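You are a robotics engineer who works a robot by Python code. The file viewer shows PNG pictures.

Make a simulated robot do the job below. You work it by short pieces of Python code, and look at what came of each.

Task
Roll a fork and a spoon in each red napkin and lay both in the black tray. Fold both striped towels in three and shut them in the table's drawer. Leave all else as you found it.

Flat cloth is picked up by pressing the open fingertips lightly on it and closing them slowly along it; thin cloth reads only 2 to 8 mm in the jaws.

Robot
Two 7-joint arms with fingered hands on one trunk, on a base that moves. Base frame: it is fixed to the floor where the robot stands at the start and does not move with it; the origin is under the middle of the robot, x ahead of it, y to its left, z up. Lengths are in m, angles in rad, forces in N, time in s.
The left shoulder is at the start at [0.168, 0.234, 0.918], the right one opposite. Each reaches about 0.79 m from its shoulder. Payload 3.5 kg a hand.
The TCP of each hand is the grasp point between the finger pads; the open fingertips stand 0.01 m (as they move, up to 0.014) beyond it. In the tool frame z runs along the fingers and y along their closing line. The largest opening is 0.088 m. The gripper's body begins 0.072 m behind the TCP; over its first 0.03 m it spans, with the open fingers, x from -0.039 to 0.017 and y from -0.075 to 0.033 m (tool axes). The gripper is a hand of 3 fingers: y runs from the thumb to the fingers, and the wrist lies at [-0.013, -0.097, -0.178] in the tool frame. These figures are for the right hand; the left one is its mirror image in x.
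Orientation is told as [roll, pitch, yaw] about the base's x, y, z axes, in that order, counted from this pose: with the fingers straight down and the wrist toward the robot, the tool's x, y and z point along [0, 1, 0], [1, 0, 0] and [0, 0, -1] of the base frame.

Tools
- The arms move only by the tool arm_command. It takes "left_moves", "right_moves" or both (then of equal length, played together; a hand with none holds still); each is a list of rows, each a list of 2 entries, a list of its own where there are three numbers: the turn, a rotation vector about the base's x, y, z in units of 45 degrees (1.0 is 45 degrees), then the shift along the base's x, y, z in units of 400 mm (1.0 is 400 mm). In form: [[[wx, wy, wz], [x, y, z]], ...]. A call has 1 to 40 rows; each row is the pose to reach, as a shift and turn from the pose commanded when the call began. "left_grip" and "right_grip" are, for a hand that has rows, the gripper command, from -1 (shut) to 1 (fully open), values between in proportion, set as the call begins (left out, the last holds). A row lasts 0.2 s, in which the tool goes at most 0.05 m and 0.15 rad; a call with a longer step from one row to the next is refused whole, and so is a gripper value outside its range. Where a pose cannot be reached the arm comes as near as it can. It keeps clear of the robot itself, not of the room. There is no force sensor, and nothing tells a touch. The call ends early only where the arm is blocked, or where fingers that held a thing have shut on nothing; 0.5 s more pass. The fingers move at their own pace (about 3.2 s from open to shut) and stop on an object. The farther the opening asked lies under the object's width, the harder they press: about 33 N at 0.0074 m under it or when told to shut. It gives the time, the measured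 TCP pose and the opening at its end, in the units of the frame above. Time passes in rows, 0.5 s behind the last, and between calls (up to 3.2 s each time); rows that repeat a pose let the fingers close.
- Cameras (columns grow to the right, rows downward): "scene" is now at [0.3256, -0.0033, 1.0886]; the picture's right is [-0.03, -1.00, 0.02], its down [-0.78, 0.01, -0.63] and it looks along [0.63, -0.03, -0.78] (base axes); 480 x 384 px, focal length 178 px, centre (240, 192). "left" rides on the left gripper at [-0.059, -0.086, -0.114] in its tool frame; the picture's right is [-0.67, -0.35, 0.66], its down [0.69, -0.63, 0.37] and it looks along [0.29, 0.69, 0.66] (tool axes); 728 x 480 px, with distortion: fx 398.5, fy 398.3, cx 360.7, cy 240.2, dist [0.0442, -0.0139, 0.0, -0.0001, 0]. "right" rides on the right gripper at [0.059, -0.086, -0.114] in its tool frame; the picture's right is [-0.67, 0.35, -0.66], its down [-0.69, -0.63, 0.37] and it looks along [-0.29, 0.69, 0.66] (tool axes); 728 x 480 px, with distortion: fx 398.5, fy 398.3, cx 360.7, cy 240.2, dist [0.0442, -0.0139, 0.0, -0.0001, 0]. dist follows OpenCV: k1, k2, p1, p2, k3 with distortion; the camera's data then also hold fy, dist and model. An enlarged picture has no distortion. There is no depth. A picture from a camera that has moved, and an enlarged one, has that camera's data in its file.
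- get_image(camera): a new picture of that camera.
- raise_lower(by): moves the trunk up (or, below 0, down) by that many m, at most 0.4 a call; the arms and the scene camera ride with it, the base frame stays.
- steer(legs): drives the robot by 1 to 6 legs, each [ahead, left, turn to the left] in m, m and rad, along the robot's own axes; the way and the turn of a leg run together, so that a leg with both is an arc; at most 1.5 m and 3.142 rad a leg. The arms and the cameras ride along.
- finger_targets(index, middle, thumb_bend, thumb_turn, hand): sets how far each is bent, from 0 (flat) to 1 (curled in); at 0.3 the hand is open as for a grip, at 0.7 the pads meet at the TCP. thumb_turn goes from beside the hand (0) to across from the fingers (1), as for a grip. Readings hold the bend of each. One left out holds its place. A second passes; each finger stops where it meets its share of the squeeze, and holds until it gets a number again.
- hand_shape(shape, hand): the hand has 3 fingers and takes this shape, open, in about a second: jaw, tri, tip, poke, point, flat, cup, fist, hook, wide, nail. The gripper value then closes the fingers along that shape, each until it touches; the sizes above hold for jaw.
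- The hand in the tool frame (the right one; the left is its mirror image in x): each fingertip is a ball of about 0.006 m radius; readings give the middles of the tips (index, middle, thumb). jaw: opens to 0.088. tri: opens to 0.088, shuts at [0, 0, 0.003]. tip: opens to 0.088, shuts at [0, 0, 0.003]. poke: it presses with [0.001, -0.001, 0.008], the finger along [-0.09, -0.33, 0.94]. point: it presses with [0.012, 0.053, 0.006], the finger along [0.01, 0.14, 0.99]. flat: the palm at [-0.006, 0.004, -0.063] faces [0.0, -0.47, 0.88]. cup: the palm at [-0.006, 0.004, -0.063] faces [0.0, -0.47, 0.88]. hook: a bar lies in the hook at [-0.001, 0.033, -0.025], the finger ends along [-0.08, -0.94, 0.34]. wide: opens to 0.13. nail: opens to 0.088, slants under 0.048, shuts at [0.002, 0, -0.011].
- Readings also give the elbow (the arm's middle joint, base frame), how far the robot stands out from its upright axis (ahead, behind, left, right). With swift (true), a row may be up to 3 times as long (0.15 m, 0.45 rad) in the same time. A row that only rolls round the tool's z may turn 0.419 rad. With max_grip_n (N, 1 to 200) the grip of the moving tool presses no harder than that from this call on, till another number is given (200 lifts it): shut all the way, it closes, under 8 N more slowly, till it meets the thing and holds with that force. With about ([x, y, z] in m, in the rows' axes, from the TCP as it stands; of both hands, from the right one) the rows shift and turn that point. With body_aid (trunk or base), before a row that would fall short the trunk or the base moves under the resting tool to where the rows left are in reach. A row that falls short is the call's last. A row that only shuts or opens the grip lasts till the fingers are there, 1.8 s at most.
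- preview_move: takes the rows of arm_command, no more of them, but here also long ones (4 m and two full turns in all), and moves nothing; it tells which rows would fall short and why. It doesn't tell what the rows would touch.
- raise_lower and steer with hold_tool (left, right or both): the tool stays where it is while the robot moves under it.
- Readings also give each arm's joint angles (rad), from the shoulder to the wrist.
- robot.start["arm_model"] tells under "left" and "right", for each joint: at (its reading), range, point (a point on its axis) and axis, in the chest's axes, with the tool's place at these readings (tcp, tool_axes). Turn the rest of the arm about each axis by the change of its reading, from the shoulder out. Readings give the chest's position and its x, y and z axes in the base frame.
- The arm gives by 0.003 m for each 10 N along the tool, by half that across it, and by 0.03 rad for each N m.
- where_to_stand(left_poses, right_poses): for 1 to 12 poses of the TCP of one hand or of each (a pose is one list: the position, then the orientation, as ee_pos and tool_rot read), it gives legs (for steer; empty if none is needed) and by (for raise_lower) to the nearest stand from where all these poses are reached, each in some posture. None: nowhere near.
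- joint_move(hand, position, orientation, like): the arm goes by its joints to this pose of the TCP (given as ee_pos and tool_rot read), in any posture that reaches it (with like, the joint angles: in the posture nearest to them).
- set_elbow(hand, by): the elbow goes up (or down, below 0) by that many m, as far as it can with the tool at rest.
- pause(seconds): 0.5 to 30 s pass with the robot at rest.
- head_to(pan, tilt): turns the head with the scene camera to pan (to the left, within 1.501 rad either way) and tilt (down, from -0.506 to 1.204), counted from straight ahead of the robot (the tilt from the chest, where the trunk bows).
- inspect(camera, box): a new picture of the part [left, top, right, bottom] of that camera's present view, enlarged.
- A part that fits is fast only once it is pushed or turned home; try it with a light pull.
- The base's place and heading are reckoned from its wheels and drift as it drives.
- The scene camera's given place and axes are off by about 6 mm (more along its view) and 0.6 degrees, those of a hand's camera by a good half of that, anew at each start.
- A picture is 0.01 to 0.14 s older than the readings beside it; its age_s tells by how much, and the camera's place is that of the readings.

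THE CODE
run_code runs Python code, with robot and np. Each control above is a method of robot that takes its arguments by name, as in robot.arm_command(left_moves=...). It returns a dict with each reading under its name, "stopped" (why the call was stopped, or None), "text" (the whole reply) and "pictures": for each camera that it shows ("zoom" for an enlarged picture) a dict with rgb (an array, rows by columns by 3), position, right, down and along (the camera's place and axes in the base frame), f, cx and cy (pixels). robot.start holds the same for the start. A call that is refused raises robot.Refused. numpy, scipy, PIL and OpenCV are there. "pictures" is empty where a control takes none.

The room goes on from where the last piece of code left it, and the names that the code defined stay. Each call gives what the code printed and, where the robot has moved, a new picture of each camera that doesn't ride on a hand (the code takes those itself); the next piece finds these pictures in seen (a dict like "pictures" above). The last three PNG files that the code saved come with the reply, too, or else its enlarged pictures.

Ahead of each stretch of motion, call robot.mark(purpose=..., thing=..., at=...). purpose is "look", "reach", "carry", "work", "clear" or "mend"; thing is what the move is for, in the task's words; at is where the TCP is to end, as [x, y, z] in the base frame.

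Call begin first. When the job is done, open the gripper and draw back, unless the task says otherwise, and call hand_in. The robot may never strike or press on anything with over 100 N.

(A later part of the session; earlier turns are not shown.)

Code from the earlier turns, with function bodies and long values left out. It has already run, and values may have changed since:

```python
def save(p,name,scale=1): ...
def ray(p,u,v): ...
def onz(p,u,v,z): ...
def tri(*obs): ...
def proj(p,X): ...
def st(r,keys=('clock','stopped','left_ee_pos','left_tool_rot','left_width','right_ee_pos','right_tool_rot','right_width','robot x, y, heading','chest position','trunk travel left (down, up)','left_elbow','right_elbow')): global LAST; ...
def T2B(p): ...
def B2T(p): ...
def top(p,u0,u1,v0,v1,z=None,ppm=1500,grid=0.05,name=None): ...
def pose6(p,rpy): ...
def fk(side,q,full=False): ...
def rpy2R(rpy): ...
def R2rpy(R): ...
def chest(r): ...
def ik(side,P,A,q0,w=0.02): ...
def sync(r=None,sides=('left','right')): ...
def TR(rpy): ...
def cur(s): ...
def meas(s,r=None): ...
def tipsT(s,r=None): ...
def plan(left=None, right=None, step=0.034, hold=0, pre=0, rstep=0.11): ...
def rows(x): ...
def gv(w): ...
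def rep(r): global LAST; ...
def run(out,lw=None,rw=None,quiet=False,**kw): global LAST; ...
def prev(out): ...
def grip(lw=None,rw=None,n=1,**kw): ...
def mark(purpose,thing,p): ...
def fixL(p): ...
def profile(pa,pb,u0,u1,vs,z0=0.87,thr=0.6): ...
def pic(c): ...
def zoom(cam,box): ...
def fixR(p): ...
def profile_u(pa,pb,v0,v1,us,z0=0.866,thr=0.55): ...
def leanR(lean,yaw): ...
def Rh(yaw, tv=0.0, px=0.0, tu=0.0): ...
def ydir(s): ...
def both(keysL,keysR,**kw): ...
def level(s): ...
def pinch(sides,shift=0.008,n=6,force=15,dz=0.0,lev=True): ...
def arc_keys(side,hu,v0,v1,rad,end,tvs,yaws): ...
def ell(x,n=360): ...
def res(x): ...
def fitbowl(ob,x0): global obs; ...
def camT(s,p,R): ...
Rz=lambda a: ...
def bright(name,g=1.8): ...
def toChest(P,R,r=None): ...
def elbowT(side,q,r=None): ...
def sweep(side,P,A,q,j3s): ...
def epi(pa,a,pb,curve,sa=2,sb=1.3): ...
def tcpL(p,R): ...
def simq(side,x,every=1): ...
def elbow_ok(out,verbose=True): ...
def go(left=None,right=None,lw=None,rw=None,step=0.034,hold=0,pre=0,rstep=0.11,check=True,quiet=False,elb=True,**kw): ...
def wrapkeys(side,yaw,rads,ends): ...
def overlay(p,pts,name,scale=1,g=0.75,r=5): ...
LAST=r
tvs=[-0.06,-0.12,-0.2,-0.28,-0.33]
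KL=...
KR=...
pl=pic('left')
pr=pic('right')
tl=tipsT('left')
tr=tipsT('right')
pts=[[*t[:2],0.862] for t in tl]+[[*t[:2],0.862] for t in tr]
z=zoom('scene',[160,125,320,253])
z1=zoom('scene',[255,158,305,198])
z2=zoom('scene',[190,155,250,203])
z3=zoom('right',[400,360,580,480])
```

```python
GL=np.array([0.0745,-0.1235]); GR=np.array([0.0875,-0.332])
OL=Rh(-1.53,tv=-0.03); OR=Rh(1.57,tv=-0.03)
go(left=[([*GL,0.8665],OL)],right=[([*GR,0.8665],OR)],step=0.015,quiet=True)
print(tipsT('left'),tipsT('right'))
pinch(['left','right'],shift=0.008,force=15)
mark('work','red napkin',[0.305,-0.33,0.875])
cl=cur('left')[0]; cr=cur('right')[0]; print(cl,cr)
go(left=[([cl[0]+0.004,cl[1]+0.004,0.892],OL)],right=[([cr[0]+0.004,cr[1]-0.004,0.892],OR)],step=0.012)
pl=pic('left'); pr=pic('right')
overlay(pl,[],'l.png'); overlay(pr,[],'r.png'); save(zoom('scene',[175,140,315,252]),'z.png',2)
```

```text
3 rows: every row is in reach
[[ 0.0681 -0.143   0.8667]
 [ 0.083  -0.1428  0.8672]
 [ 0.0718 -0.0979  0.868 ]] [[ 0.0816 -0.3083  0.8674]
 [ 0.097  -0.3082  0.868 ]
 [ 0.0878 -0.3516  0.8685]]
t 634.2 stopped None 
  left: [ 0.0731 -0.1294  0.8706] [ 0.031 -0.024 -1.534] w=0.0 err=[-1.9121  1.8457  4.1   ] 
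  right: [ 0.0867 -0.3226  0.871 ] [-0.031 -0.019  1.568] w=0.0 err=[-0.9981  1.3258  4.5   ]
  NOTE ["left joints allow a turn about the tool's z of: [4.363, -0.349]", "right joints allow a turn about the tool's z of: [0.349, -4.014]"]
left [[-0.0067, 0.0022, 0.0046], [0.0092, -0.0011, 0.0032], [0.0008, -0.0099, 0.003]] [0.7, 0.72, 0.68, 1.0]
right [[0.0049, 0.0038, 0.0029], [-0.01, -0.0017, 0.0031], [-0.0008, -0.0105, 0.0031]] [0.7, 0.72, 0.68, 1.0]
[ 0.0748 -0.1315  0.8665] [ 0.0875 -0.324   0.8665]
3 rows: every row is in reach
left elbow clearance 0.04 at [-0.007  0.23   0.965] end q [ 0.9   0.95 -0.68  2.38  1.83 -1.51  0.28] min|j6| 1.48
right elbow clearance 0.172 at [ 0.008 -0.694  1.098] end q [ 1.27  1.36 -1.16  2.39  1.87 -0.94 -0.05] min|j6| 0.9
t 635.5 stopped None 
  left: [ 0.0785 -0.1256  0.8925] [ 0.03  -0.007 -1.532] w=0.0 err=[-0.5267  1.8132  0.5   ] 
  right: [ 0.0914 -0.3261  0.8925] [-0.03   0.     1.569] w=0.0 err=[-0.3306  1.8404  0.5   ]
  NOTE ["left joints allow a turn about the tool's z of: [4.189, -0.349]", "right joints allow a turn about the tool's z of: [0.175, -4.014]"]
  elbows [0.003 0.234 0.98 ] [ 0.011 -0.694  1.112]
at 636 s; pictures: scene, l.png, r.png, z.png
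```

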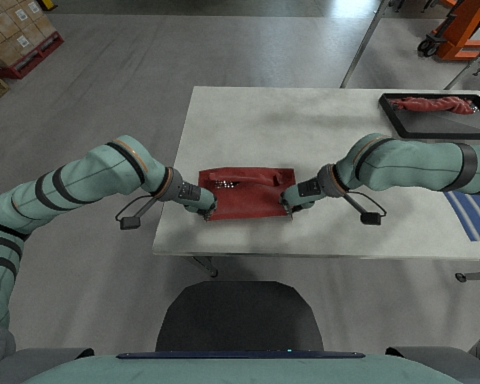

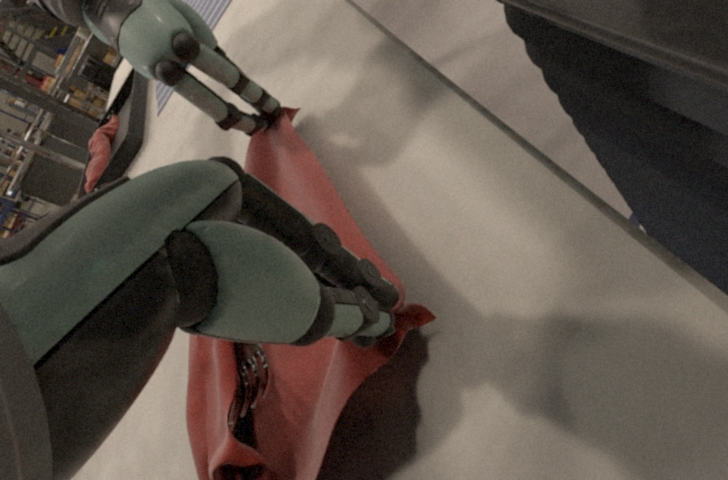

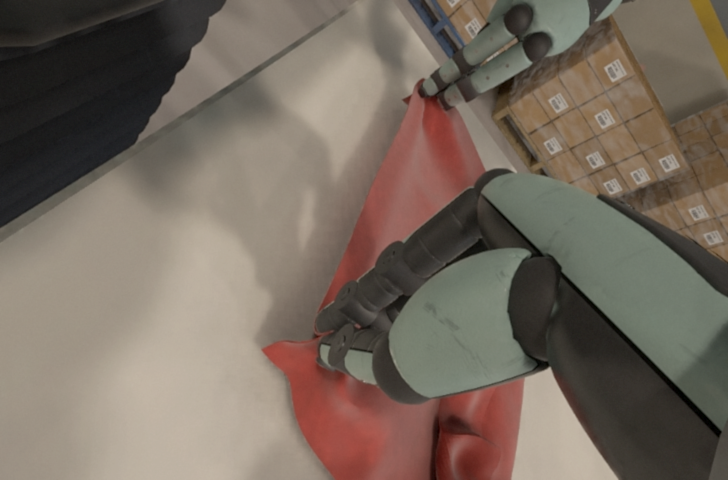

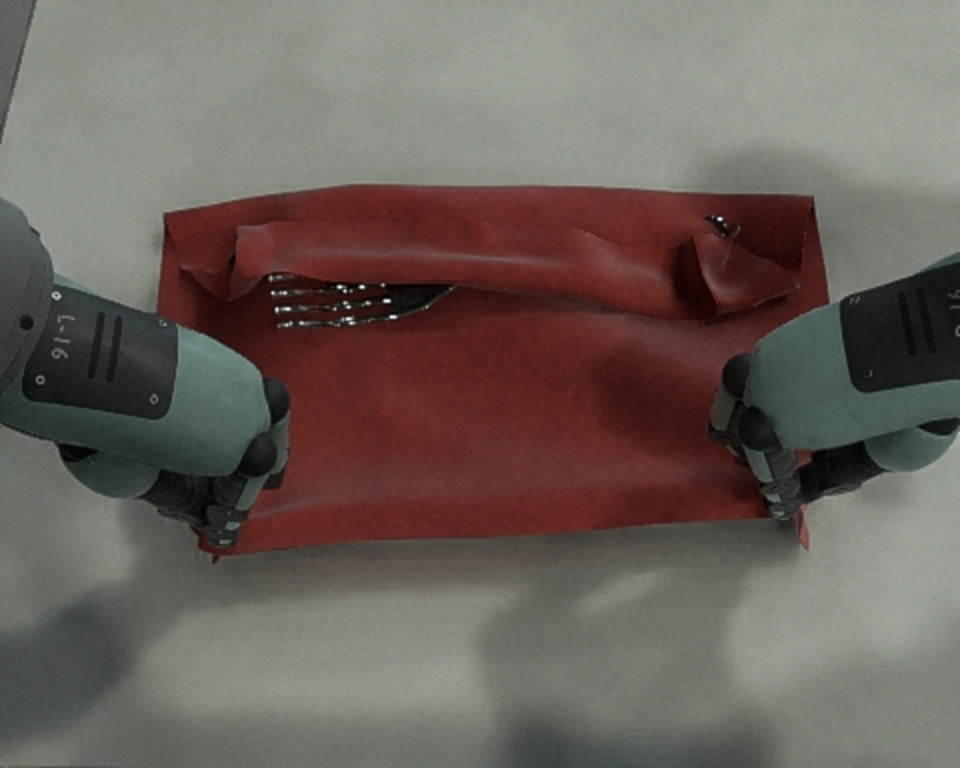

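```python
tvs=[0.0,0.08,0.17,0.25,0.3,0.3]
KL=[([u,-0.125,z],Rh(-1.53,tv=t)) for (u,z),t in zip([(0.098,0.928),(0.140,0.959),(0.194,0.965),(0.247,0.946),(0.278,0.912),(0.288,0.877)],tvs)]
KR=[([u,-0.326,z],Rh(1.57,tv=t)) for (u,z),t in zip([(0.110,0.929),(0.153,0.960),(0.208,0.966),(0.262,0.947),(0.295,0.912),(0.304,0.876)],tvs)]
go(left=KL,right=KR,step=0.022)
pl=pic('left'); pr=pic('right')
overlay(pl,[],'l.png'); overlay(pr,[],'r.png'); save(zoom('scene',[180,120,310,224]),'z.png',2)
```

```text
14 rows: every row is in reach
left elbow clearance 0.066 at [0.013 0.23  0.992] end q [ 1.29  0.58 -0.74  1.09  2.34 -1.86 -0.21] min|j6| 1.53
right elbow clearance 0.143 at [ 0.115 -0.555  1.069] end q [ 1.46  0.77 -1.18  1.04  2.66 -1.64 -0.5 ] min|j6| 0.98
t 639.5 stopped None 
  left: [ 0.2874 -0.1241  0.8772] [-0.302  0.012 -1.529] w=0.0 err=[-0.7328  0.8343  0.2   ] 
  right: [ 0.3042 -0.3245  0.8763] [ 0.3   -0.005  1.571] w=0.0 err=[0.0088 1.4707 0.3   ]
  NOTE ["left joints allow a turn about the tool's z of: [0.698, -2.967]", "right joints allow a turn about the tool's z of: [3.142, -0.524]"]
  elbows [0.097 0.118 1.017] [ 0.113 -0.56   1.06 ]
at 640 s; pictures: scene, l.png, r.png, z.png
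```

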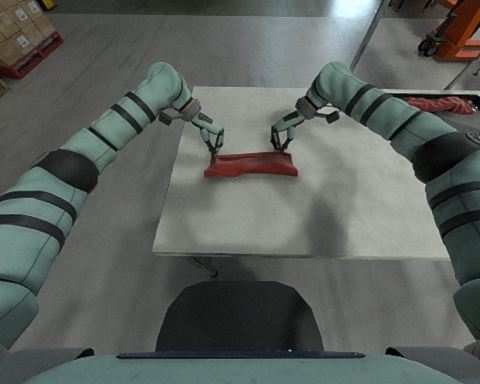

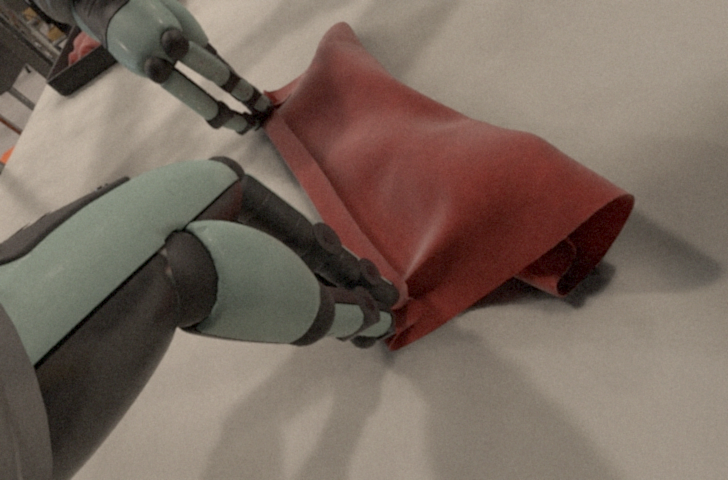

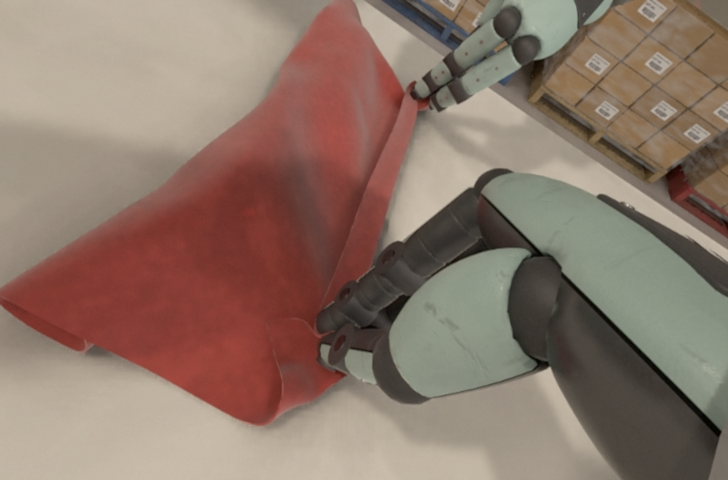

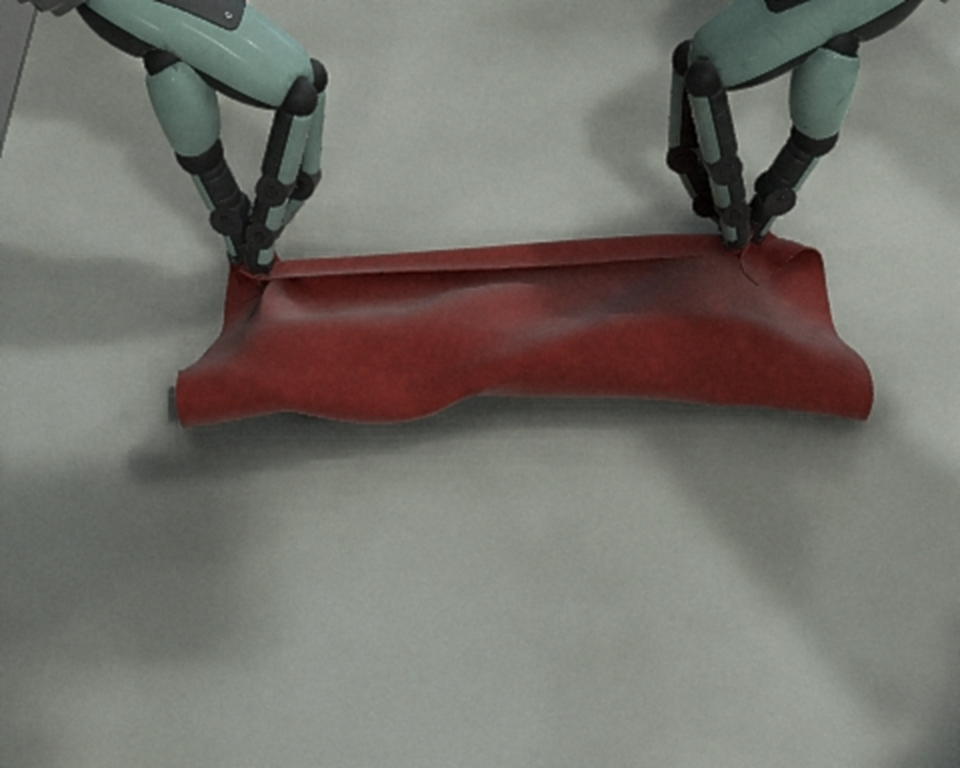

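```python
grip(lw=0.022,rw=0.022,n=3)
mark('reach','red napkin',[0.235,-0.342,0.869])
go(left=[([0.292,-0.124,0.90],Rh(-1.53,tv=0.28)),([0.27,-0.135,0.935],Rh(-0.9,tv=0.1,tu=-0.05)),([0.237,-0.16,0.935],Rh(-0.1,tu=-0.12))],
   right=[([0.308,-0.327,0.90],Rh(1.57,tv=0.28)),([0.28,-0.338,0.935],Rh(0.9,tv=0.1,tu=0.05)),([0.237,-0.343,0.915],Rh(0.0,tu=0.1))],step=0.03)
pl=pic('left'); pr=pic('right')
overlay(pl,[],'l.png'); overlay(pr,[],'r.png')
z=zoom('scene',[180,120,310,224])
top(z,0.15,0.38,-0.42,-0.04,z=0.868,ppm=2400,grid=0.02,name='t.png'); bright('t.png',0.75)
```

```text
t 641.0 stopped None 
  left: [ 0.2876 -0.1232  0.8767] [-0.3    0.014 -1.529] w=0.0226 err=[-0.6328  1.7343 -0.3   ] 
  right: [ 0.3045 -0.3248  0.8758] [ 0.298 -0.003  1.571] w=0.023 err=[ 0.3088  1.2707 -0.2   ]
  NOTE ["left joints allow a turn about the tool's z of: [0.698, -2.967]", "right joints allow a turn about the tool's z of: [3.142, -0.524]"]
16 rows: every row is in reach
left elbow clearance 0.102 at [0.103 0.115 1.028] end q [ 1.34  0.79 -0.95  2.09  1.43 -1.88  1.96] min|j6| 1.49
right elbow clearance 0.145 at [ 0.116 -0.558  1.071] end q [ 1.45  1.16 -1.22  2.22  1.37 -1.58  2.01] min|j6| 1.1
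t 644.6 stopped None 
  left: [ 0.2366 -0.1583  0.9354] [-0.12  -0.014 -0.098] w=0.0226 err=[-0.5858  1.6552  0.4   ] 
  right: [ 0.2368 -0.3414  0.9154] [ 0.096 -0.002 -0.002] w=0.023 err=[-0.3845  1.5464  0.4   ]
  NOTE ["left joints allow a turn about the tool's z of: [2.618, -0.698]", "right joints allow a turn about the tool's z of: [0.698, -2.618]"]
  elbows [0.09  0.165 1.067] [ 0.064 -0.646  1.137]
at 645 s; pictures: scene, l.png, r.png, t.png
```

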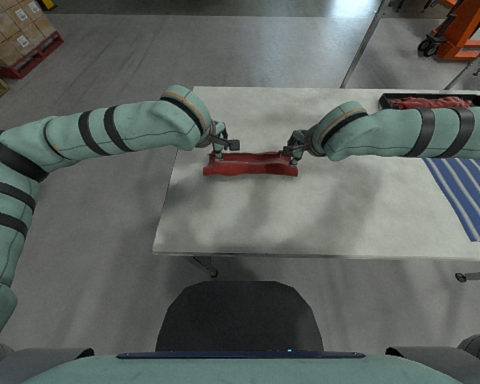

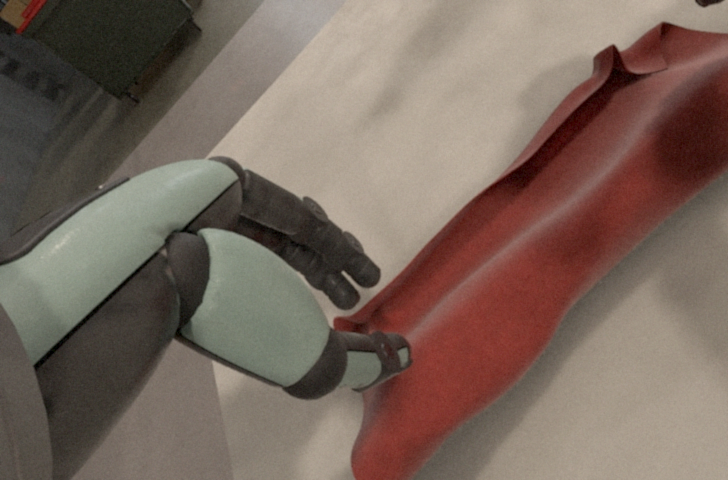

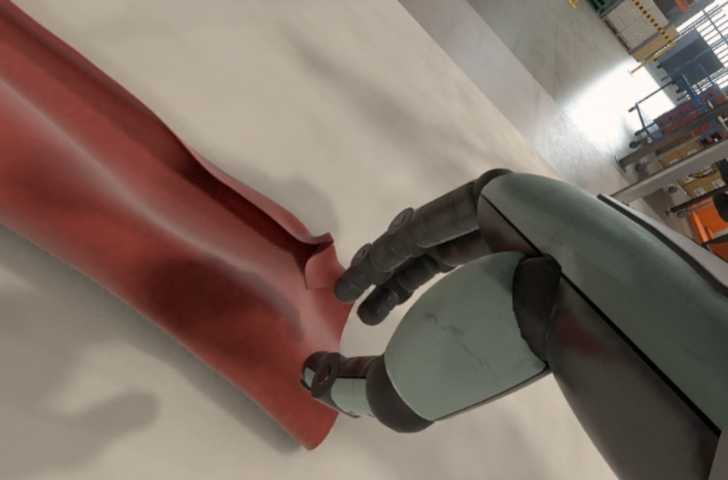

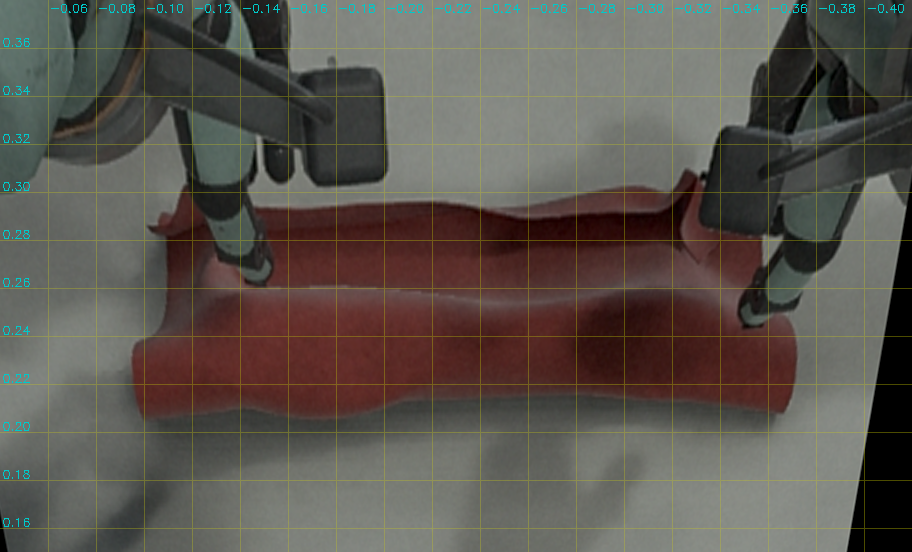

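```python
GR=np.array([0.235,-0.345]); OR=Rh(0.0,tu=0.07)
go(right=[([*GR,0.90],OR)],left=[([0.237,-0.165,0.93],Rh(0.0,tu=-0.12))],rw=0.07,lw=0.075,step=0.004,hold=1,quiet=True)
go(right=[([*GR,0.869],OR)],step=0.016,quiet=True)
print(tipsT('right'))
grip(rw=0.0,n=8,max_grip_n=10)
print(tipsT('right'))
pl=pic('left'); pr=pic('right')
overlay(pl,[],'l.png'); overlay(pr,[],'r.png'); save(zoom('scene',[180,120,310,224]),'z.png',2)
```

```text
5 rows: every row is in reach
2 rows: every row is in reach
[[ 0.2753 -0.3385  0.8679]
 [ 0.2751 -0.3525  0.8674]
 [ 0.1928 -0.3433  0.8668]]
t 651.9 stopped None 
  left: [ 0.2365 -0.163   0.9301] [-0.12  -0.005 -0.003] w=0.0757 err=[-0.7596  1.9222  0.1   ] 
  right: [ 0.2349 -0.3433  0.8712] [ 0.072 -0.002 -0.   ] w=0.0 err=[-0.3272  1.6627  2.2   ]
  NOTE ["right joints allow a turn about the tool's z of: [0.698, -0.873]"]
[[ 0.2377 -0.3404  0.8682]
 [ 0.236  -0.3516  0.8678]
 [ 0.2244 -0.3449  0.8674]]
at 652 s; pictures: scene, l.png, r.png, z.png
```

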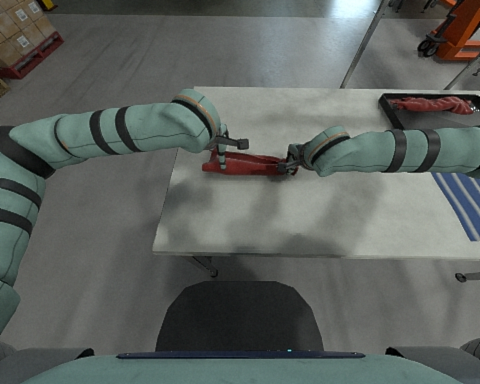

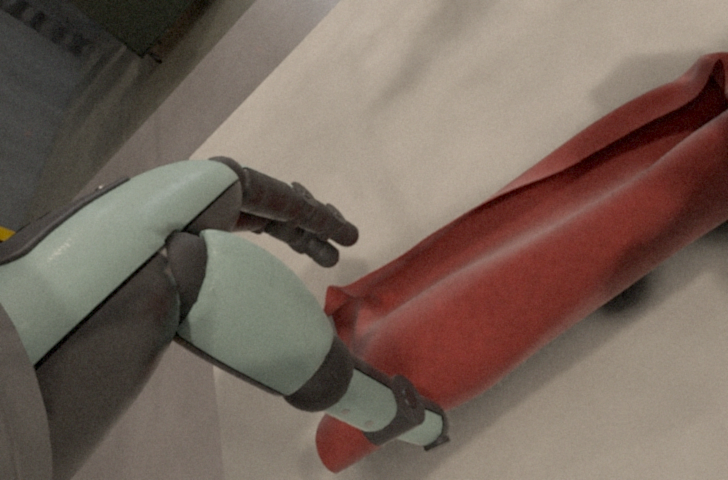

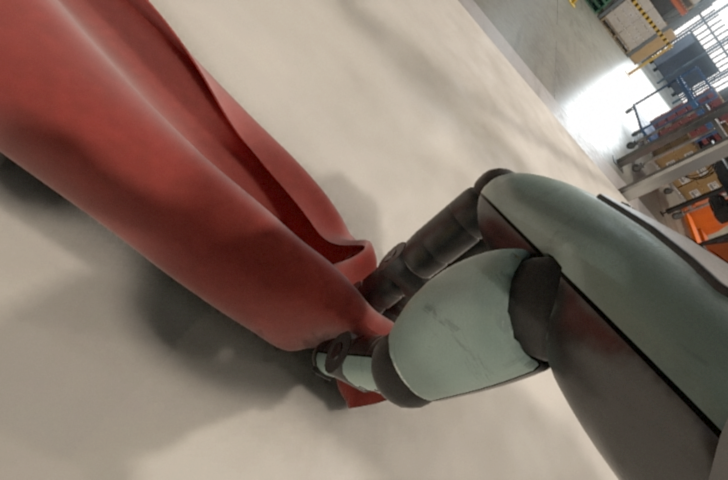

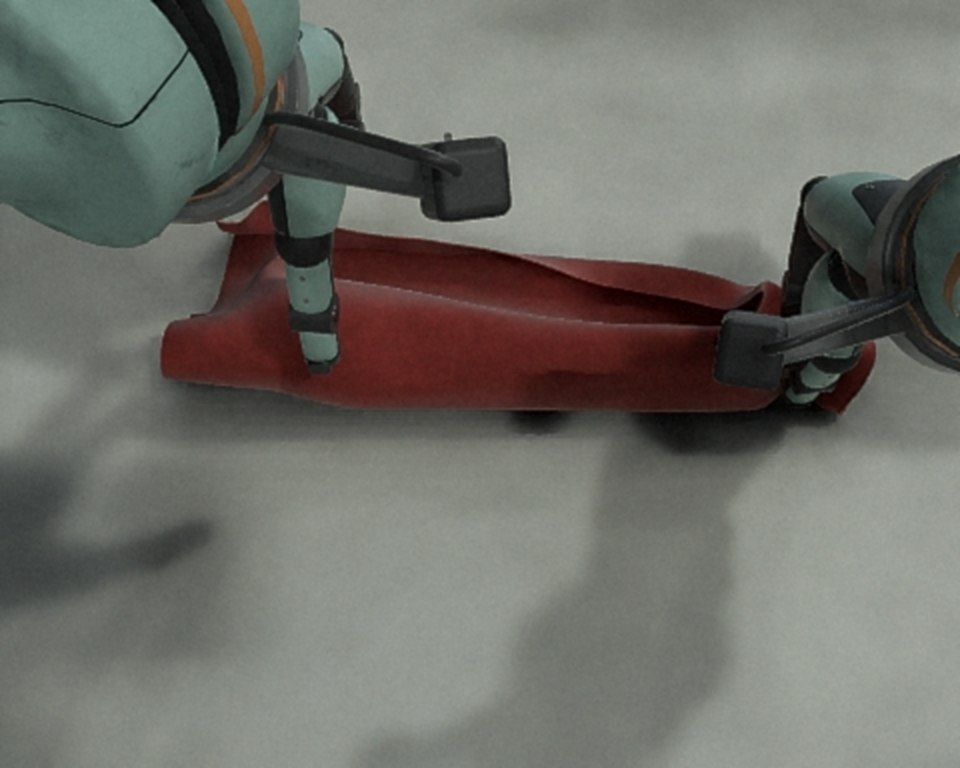

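```python
GL=np.array([0.241,-0.213]); OL=Rh(0.0,tu=-0.07)
mark('reach','red napkin',[*GL,0.87])
go(right=[([0.235,-0.344,0.90],Rh(0.0,tu=0.22)),([0.236,-0.339,0.935],Rh(0.0,tu=0.35))],
   left=[([0.239,-0.18,0.925],Rh(0.0,tu=-0.1)),([*GL,0.912],OL)],lw=0.086,step=0.012)
pl=pic('left'); pr=pic('right')
tl=tipsT('left'); print(tl)
pts=[[*t[:2],0.862] for t in tl]
overlay(pl,pts,'l.png'); overlay(pr,pts,'r.png'); save(zoom('scene',[180,120,310,224]),'z.png',2)
```

```text
6 rows: every row is in reach
left elbow clearance 0.136 at [0.114 0.097 1.062] end q [ 1.49  0.61 -1.15  1.92  1.42 -1.95  2.18] min|j6| 1.89
right elbow clearance 0.184 at [ 0.061 -0.648  1.11 ] end q [ 1.45  1.31 -1.23  2.25  1.28 -1.2   1.95] min|j6| 1.2
t 654.0 stopped None 
  left: [ 0.2406 -0.2116  0.9123] [-0.066 -0.003 -0.002] w=0.0811 err=[-0.541   1.3461  0.3   ] 
  right: [ 0.2355 -0.3378  0.9355] [ 0.353 -0.002 -0.003] w=0.0 err=[-0.6321  1.0876  0.5   ]
  NOTE ["left joints allow a turn about the tool's z of: [2.793, -1.222]", "right joints allow a turn about the tool's z of: [0.873, -0.524]"]
  elbows [0.116 0.099 1.066] [ 0.032 -0.677  1.133]
[[ 0.2884 -0.2169  0.9101]
 [ 0.2895 -0.2035  0.9091]
 [ 0.1921 -0.212   0.9099]]
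at 654 s; pictures: scene, l.png, r.png, z.png
```

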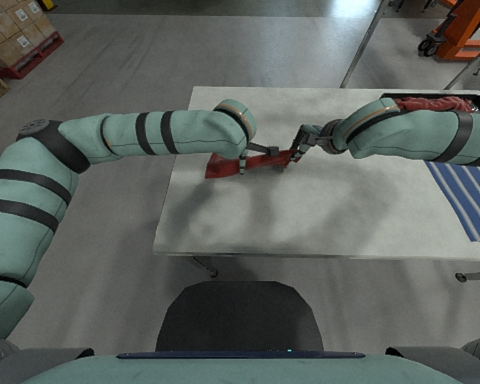

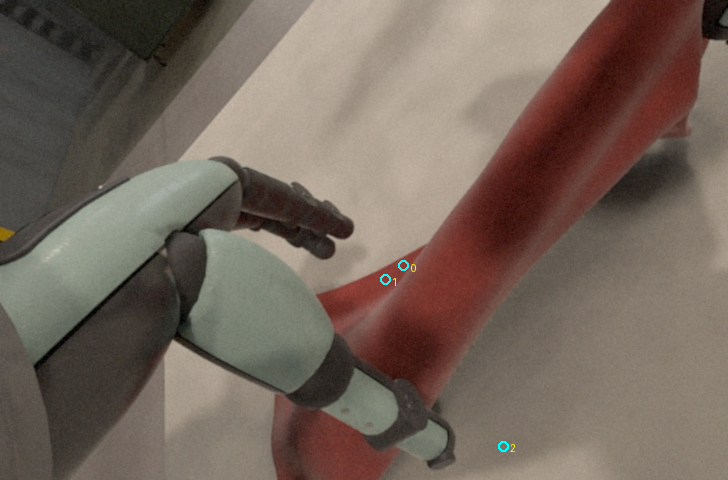

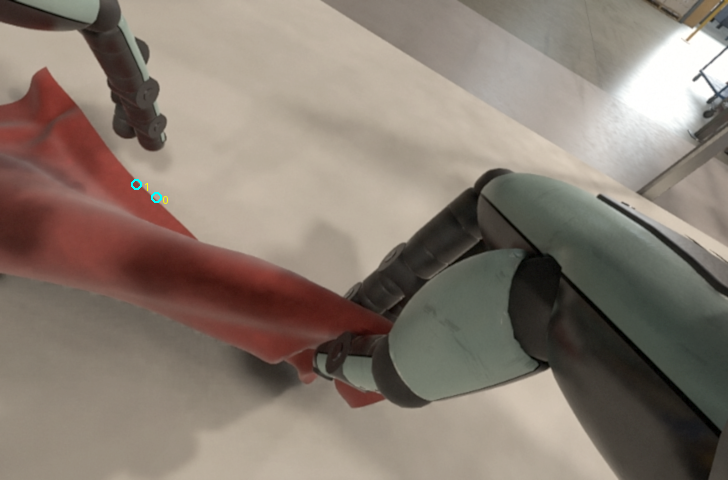

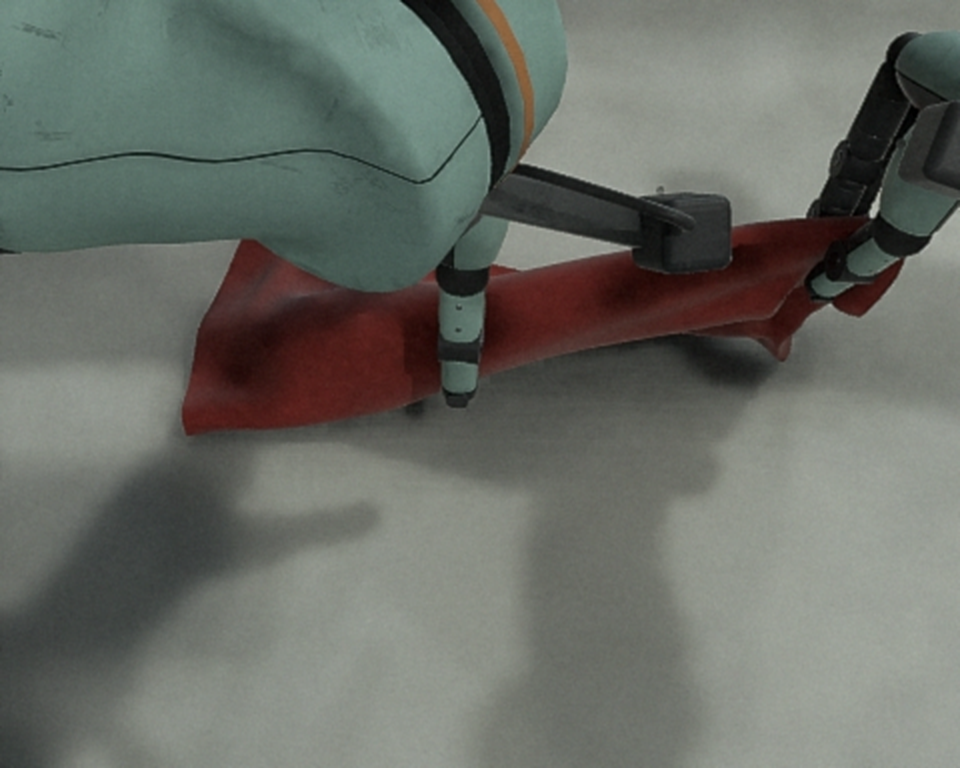

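```python
GL=np.array([0.243,-0.214])
go(left=[([*GL,0.8702],OL)],step=0.016,quiet=True)
print(tipsT('left'))
grip(lw=0.0,n=9,max_grip_n=10)
print(tipsT('left'),LAST['left_bend'])
mark('carry','red napkin',[0.44,-0.87,0.876])
go(left=[([*GL,0.895],Rh(0.0,tu=-0.04))],right=[([0.239,-0.352,0.922],Rh(0.0,tu=0.3))],step=0.008)
pl=pic('left'); pr=pic('right')
overlay(pl,[],'l.png'); overlay(pr,[],'r.png'); save(zoom('scene',[180,120,310,224]),'z.png',2)
```

```text
3 rows: every row is in reach
[[ 0.2903 -0.2179  0.8685]
 [ 0.2914 -0.2045  0.8675]
 [ 0.194  -0.213   0.8681]]
t 660.8 stopped None 
  left: [ 0.2423 -0.2124  0.8709] [-0.066 -0.005 -0.002] w=0.0 err=[-0.8425  1.51    0.7   ] 
  right: [ 0.2354 -0.3378  0.9353] [ 0.353 -0.002 -0.003] w=0.0 err=[-0.7321  1.0876  0.3   ]
  NOTE ["left joints allow a turn about the tool's z of: [3.142, -0.524]"]
[[ 0.2454 -0.2188  0.8667]
 [ 0.2445 -0.2053  0.867 ]
 [ 0.2344 -0.2127  0.8689]] [0.7, 0.71, 0.7, 1.0]
4 rows: every row is in reach
left elbow clearance 0.114 at [0.11  0.095 1.04 ] end q [ 1.48  0.59 -1.18  1.9   1.39 -1.94  2.17] min|j6| 1.89
right elbow clearance 0.202 at [ 0.031 -0.679  1.128] end q [ 1.43  1.31 -1.25  2.24  1.27 -1.23  1.93] min|j6| 1.22
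t 662.3 stopped None 
  left: [ 0.2426 -0.2127  0.8949] [-0.042 -0.002 -0.003] w=0.0 err=[-0.5425  1.21   -0.1   ] 
  right: [ 0.2385 -0.3511  0.9218] [ 0.298  0.    -0.003] w=0.0 err=[-0.604   0.8575 -0.2   ]
  NOTE ["left joints allow a turn about the tool's z of: [2.967, -1.047]", "right joints allow a turn about the tool's z of: [0.873, -0.698]"]
  elbows [0.116 0.094 1.056] [ 0.031 -0.679  1.133]
at 662 s; pictures: scene, l.png, r.png, z.png
```

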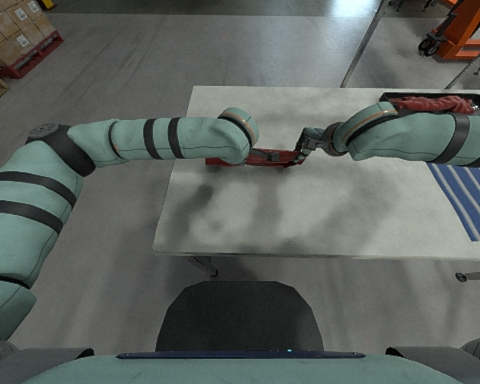

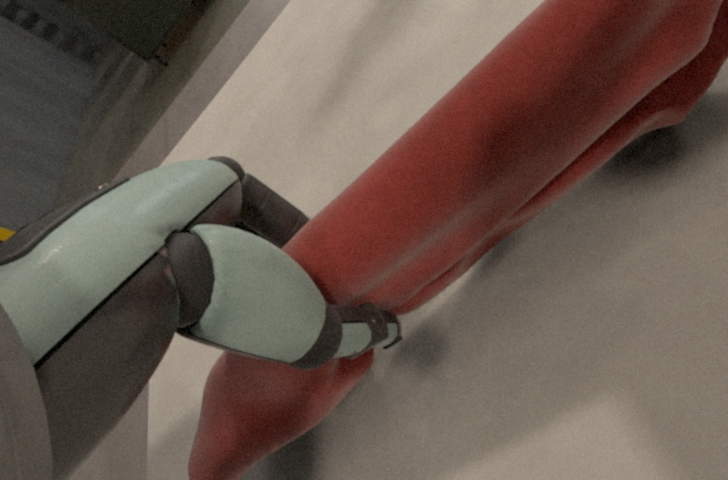

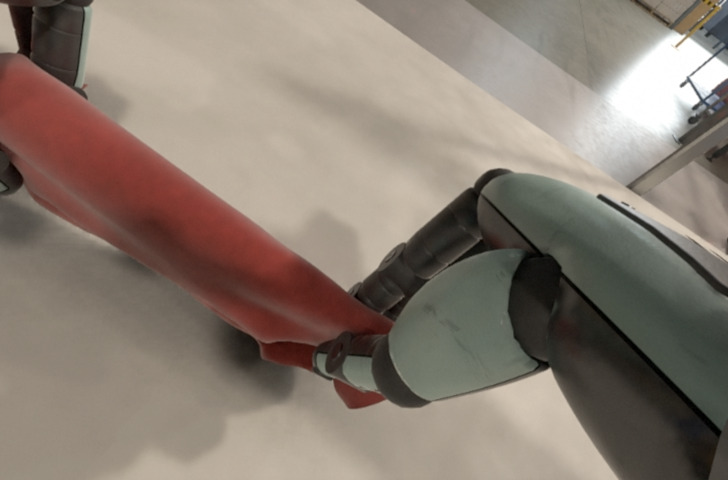

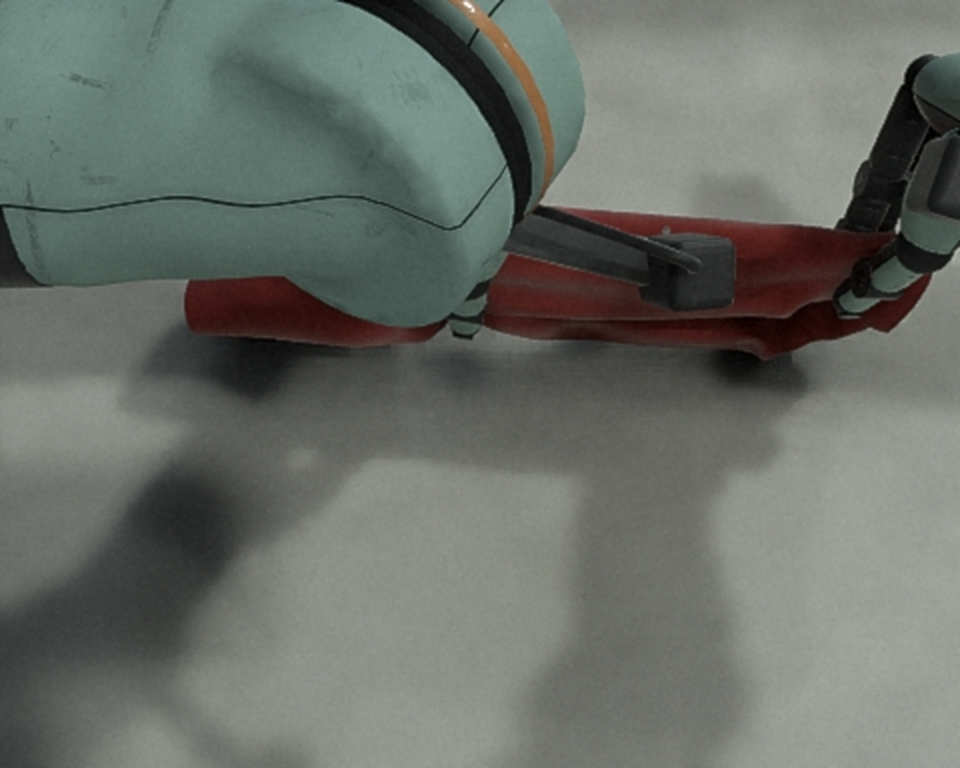

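```python
go(left=[([*GL,0.925],Rh(0.0,tu=0.03)),([*GL,0.96],Rh(0.0,tu=0.06))],right=[([0.239,-0.354,0.925],Rh(0.0,tu=0.3)),([0.239,-0.354,0.95],Rh(0.0,tu=0.3))],step=0.01)
pl=pic('left'); pr=pic('right')
overlay(pl,[],'l.png'); overlay(pr,[],'r.png'); save(zoom('scene',[170,105,320,225]),'z.png',2)
```

```text
7 rows: every row is in reach
left elbow clearance 0.135 at [0.118 0.088 1.061] end q [ 1.67  0.59 -1.17  1.87  1.66 -2.11  2.22] min|j6| 1.98
right elbow clearance 0.205 at [ 0.031 -0.679  1.131] end q [ 1.52  1.35 -1.25  2.25  1.37 -1.24  1.9 ] min|j6| 1.21
t 664.8 stopped None 
  left: [ 0.2422 -0.2121  0.9599] [ 0.056 -0.005 -0.003] w=0.0 err=[-1.0425  1.81   -0.1   ] 
  right: [ 0.2388 -0.3532  0.9502] [ 0.298  0.    -0.003] w=0.0 err=[-0.3335  0.7443  0.2   ]
  NOTE ["left joints allow a turn about the tool's z of: [2.618, -1.047]", "right joints allow a turn about the tool's z of: [1.745, -0.698]"]
  elbows [0.124 0.077 1.112] [ 0.027 -0.68   1.15 ]
at 666 s; pictures: scene, l.png, r.png, z.png
```

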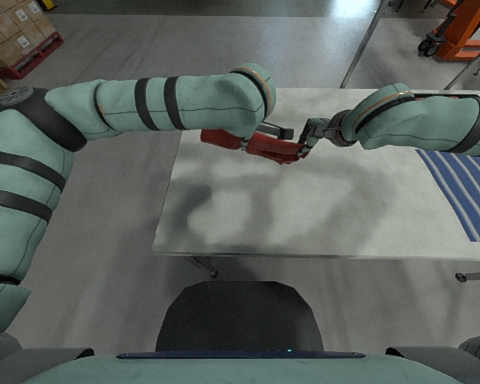

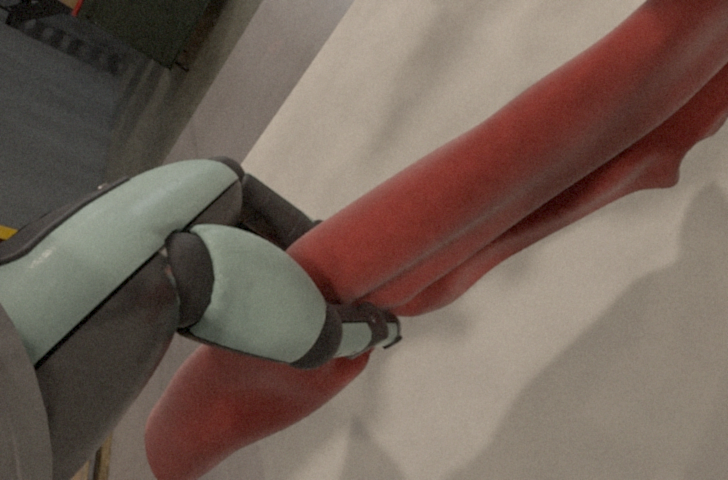

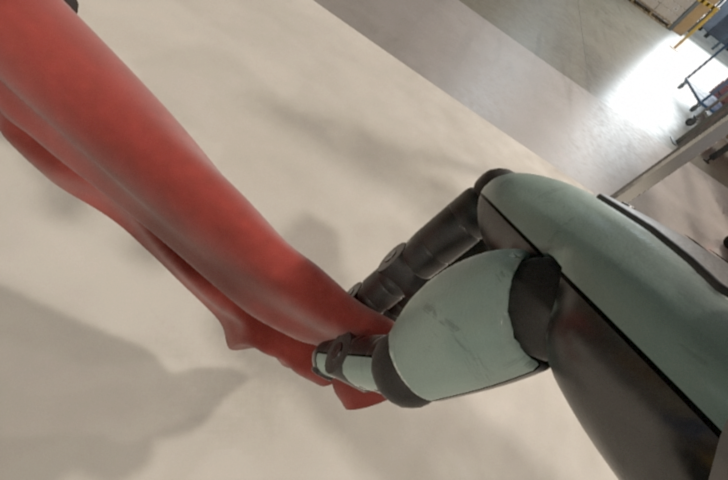

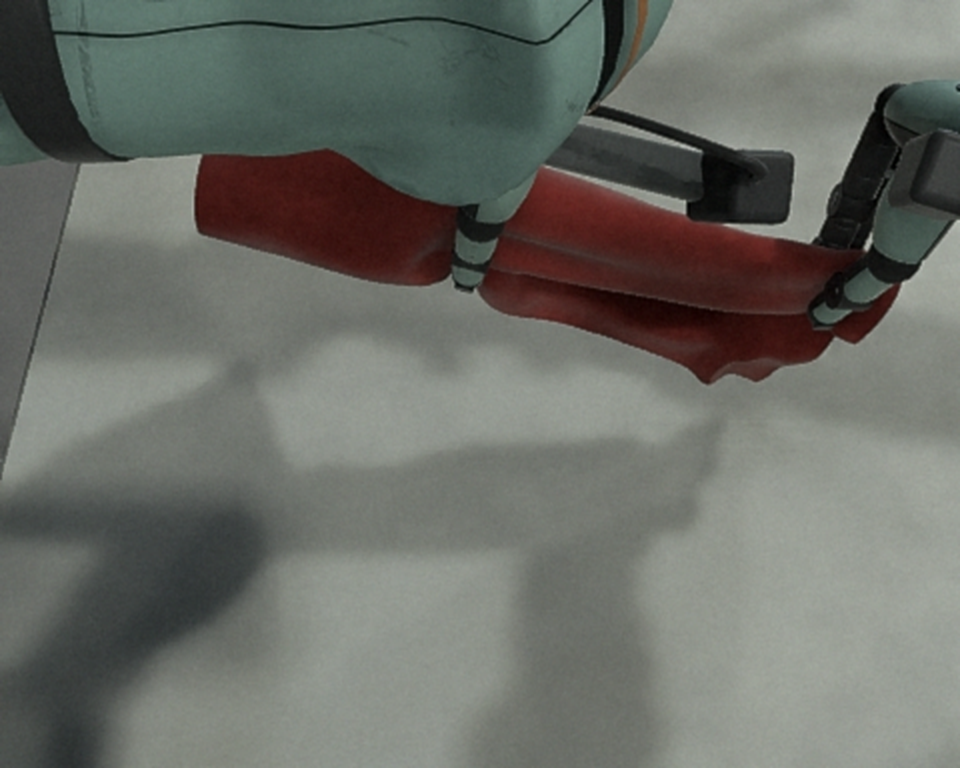

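```python
r=robot.steer(legs=[[0.012,-0.765,-0.018]]); LAST=r; sync(); print(r['stopped'],r['robot x, y, heading'],B2T([*r['robot x, y, heading'][:2],0]))
print(cur('left'),cur('right'))
ps=pic('scene'); pl=pic('left'); pr=pic('right')
save(ps,'s.png',2); overlay(pr,[],'r.png')
z=zoom('scene',[150,70,310,198])
top(z,0.3,0.7,-1.2,-0.68,z=0.885,ppm=1800,grid=0.05,name='t.png'); bright('t.png',0.6)
```

```text
None [0.3428, 0.3544, 0.14] [-0.2332 -0.9838  0.    ]
(array([ 0.268 , -0.9831,  0.9598]), array([ 0.059, -0.002, -0.003])) (array([ 0.2642, -1.1241,  0.9502]), array([ 0.3  ,  0.   , -0.005]))
at 689 s; pictures: scene, s.png, r.png, t.png
```

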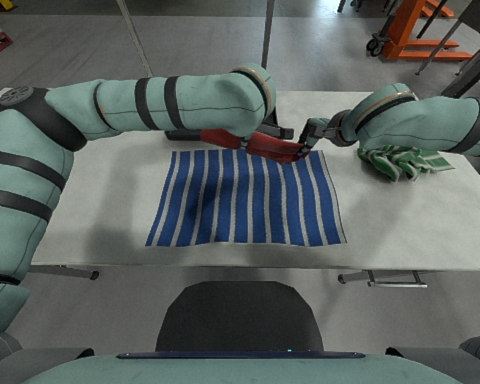

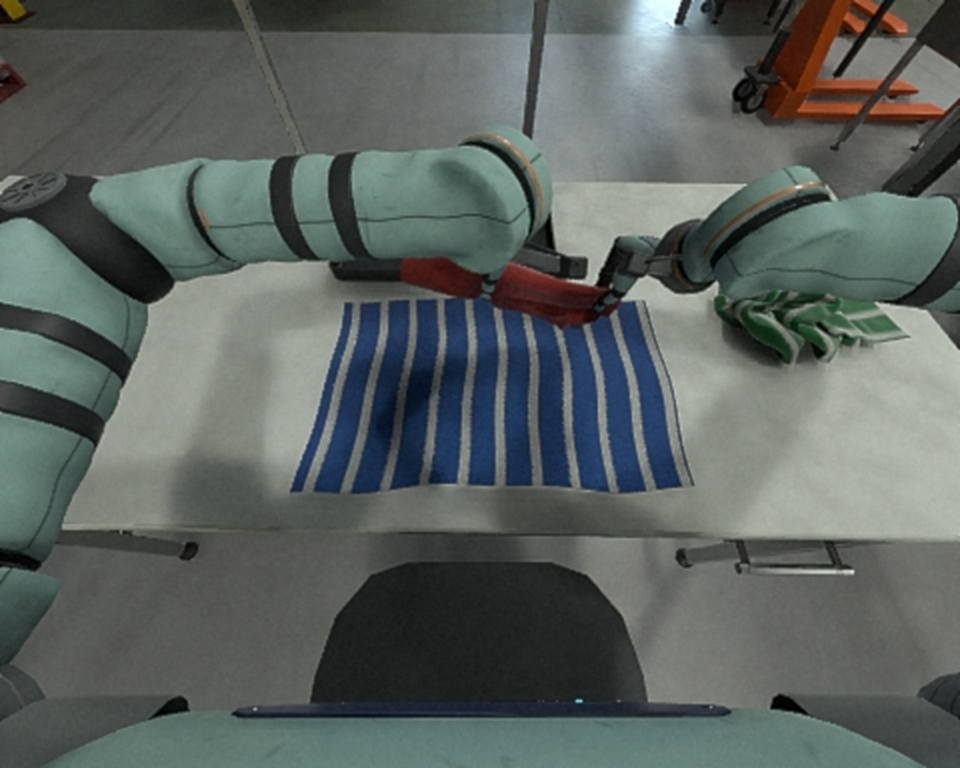

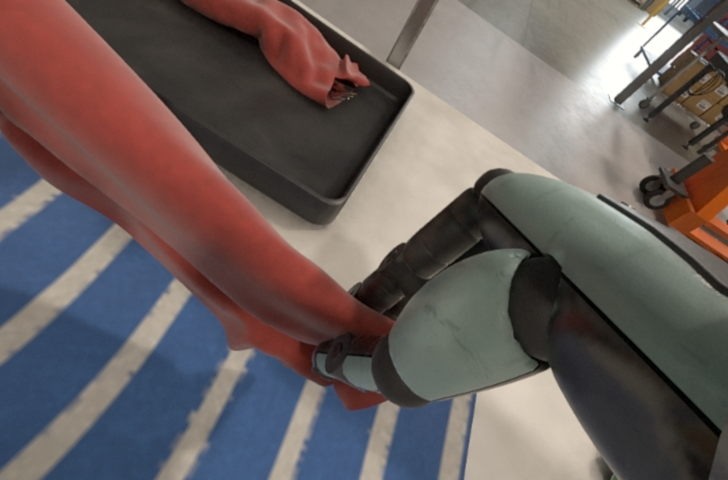

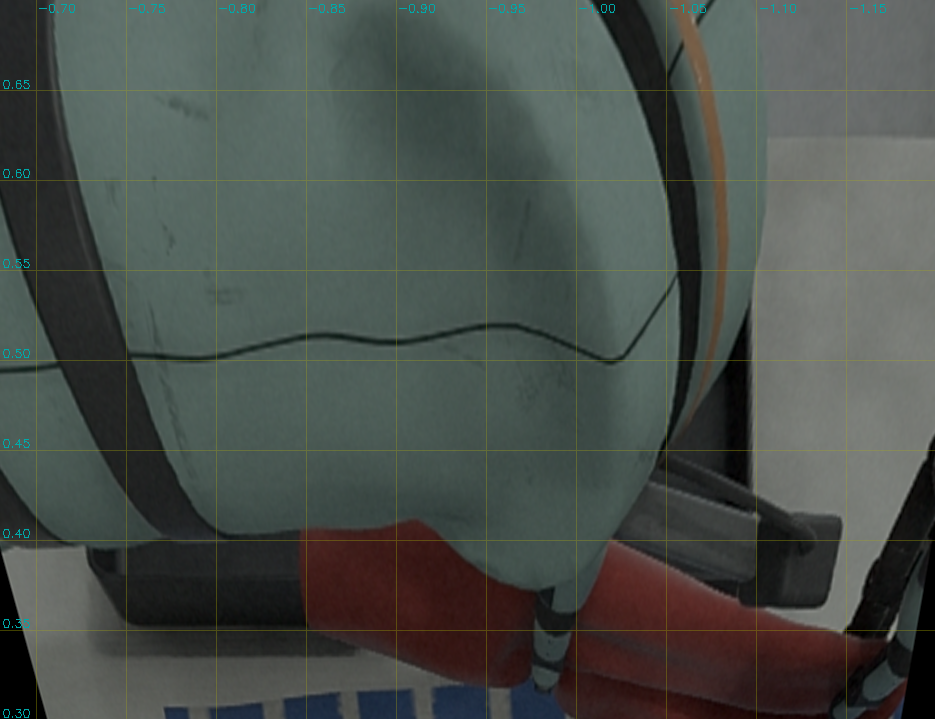

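```python
mark('carry','red napkin',[0.45,-0.897,0.876])
path=[(0.35,0.035,0.962),(0.408,0.0,0.94),(0.417,0.0,0.905),(0.43,0.0,0.886),(0.452,0.0,0.876)]
KL=[([u,-0.897-dv,z],Rh(0.0,tu=t)) for (u,dv,z),t in zip(path,[0.06,0.06,0.05,0.03,0.0])]
KR=[([u-0.003,-1.038-dv,z-dz],Rh(0.0,tu=0.3)) for (u,dv,z),dz in zip(path,[0.008,0.006,0.003,0.0,0.0])]
go(left=KL,right=KR,step=0.018)
pl=pic('left'); pr=pic('right')
save(zoom('scene',[150,70,310,198]),'z.png',2); bright('z.png',0.7); overlay(pl,[],'l.png'); overlay(pr,[],'r.png')
```

```text
14 rows: every row is in reach
left elbow clearance 0.122 at [ 0.142 -0.692  1.048] end q [ 1.45  0.54 -1.04  1.15  1.21 -1.41  1.32] min|j6| 1.41
right elbow clearance 0.151 at [ 0.15  -1.304  1.077] end q [ 1.52  0.71 -1.29  1.26  1.34 -1.01  1.44] min|j6| 1.01
t 693.2 stopped None 
  left: [ 0.4527 -0.8968  0.8757] [-0.002  0.003 -0.003] w=0.0 err=[ 0.666   0.3166 -0.3   ] 
  right: [ 0.4491 -1.0366  0.8781] [ 0.299  0.    -0.005] w=0.0 err=[-0.0331  1.4295  2.1   ]
  NOTE ["left joints allow a turn about the tool's z of: [1.222, -1.047]", "right joints allow a turn about the tool's z of: [1.222, -1.396]"]
  elbows [ 0.141 -0.689  1.045] [ 0.15  -1.306  1.077]
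at 693 s; pictures: scene, z.png, l.png, r.png
```

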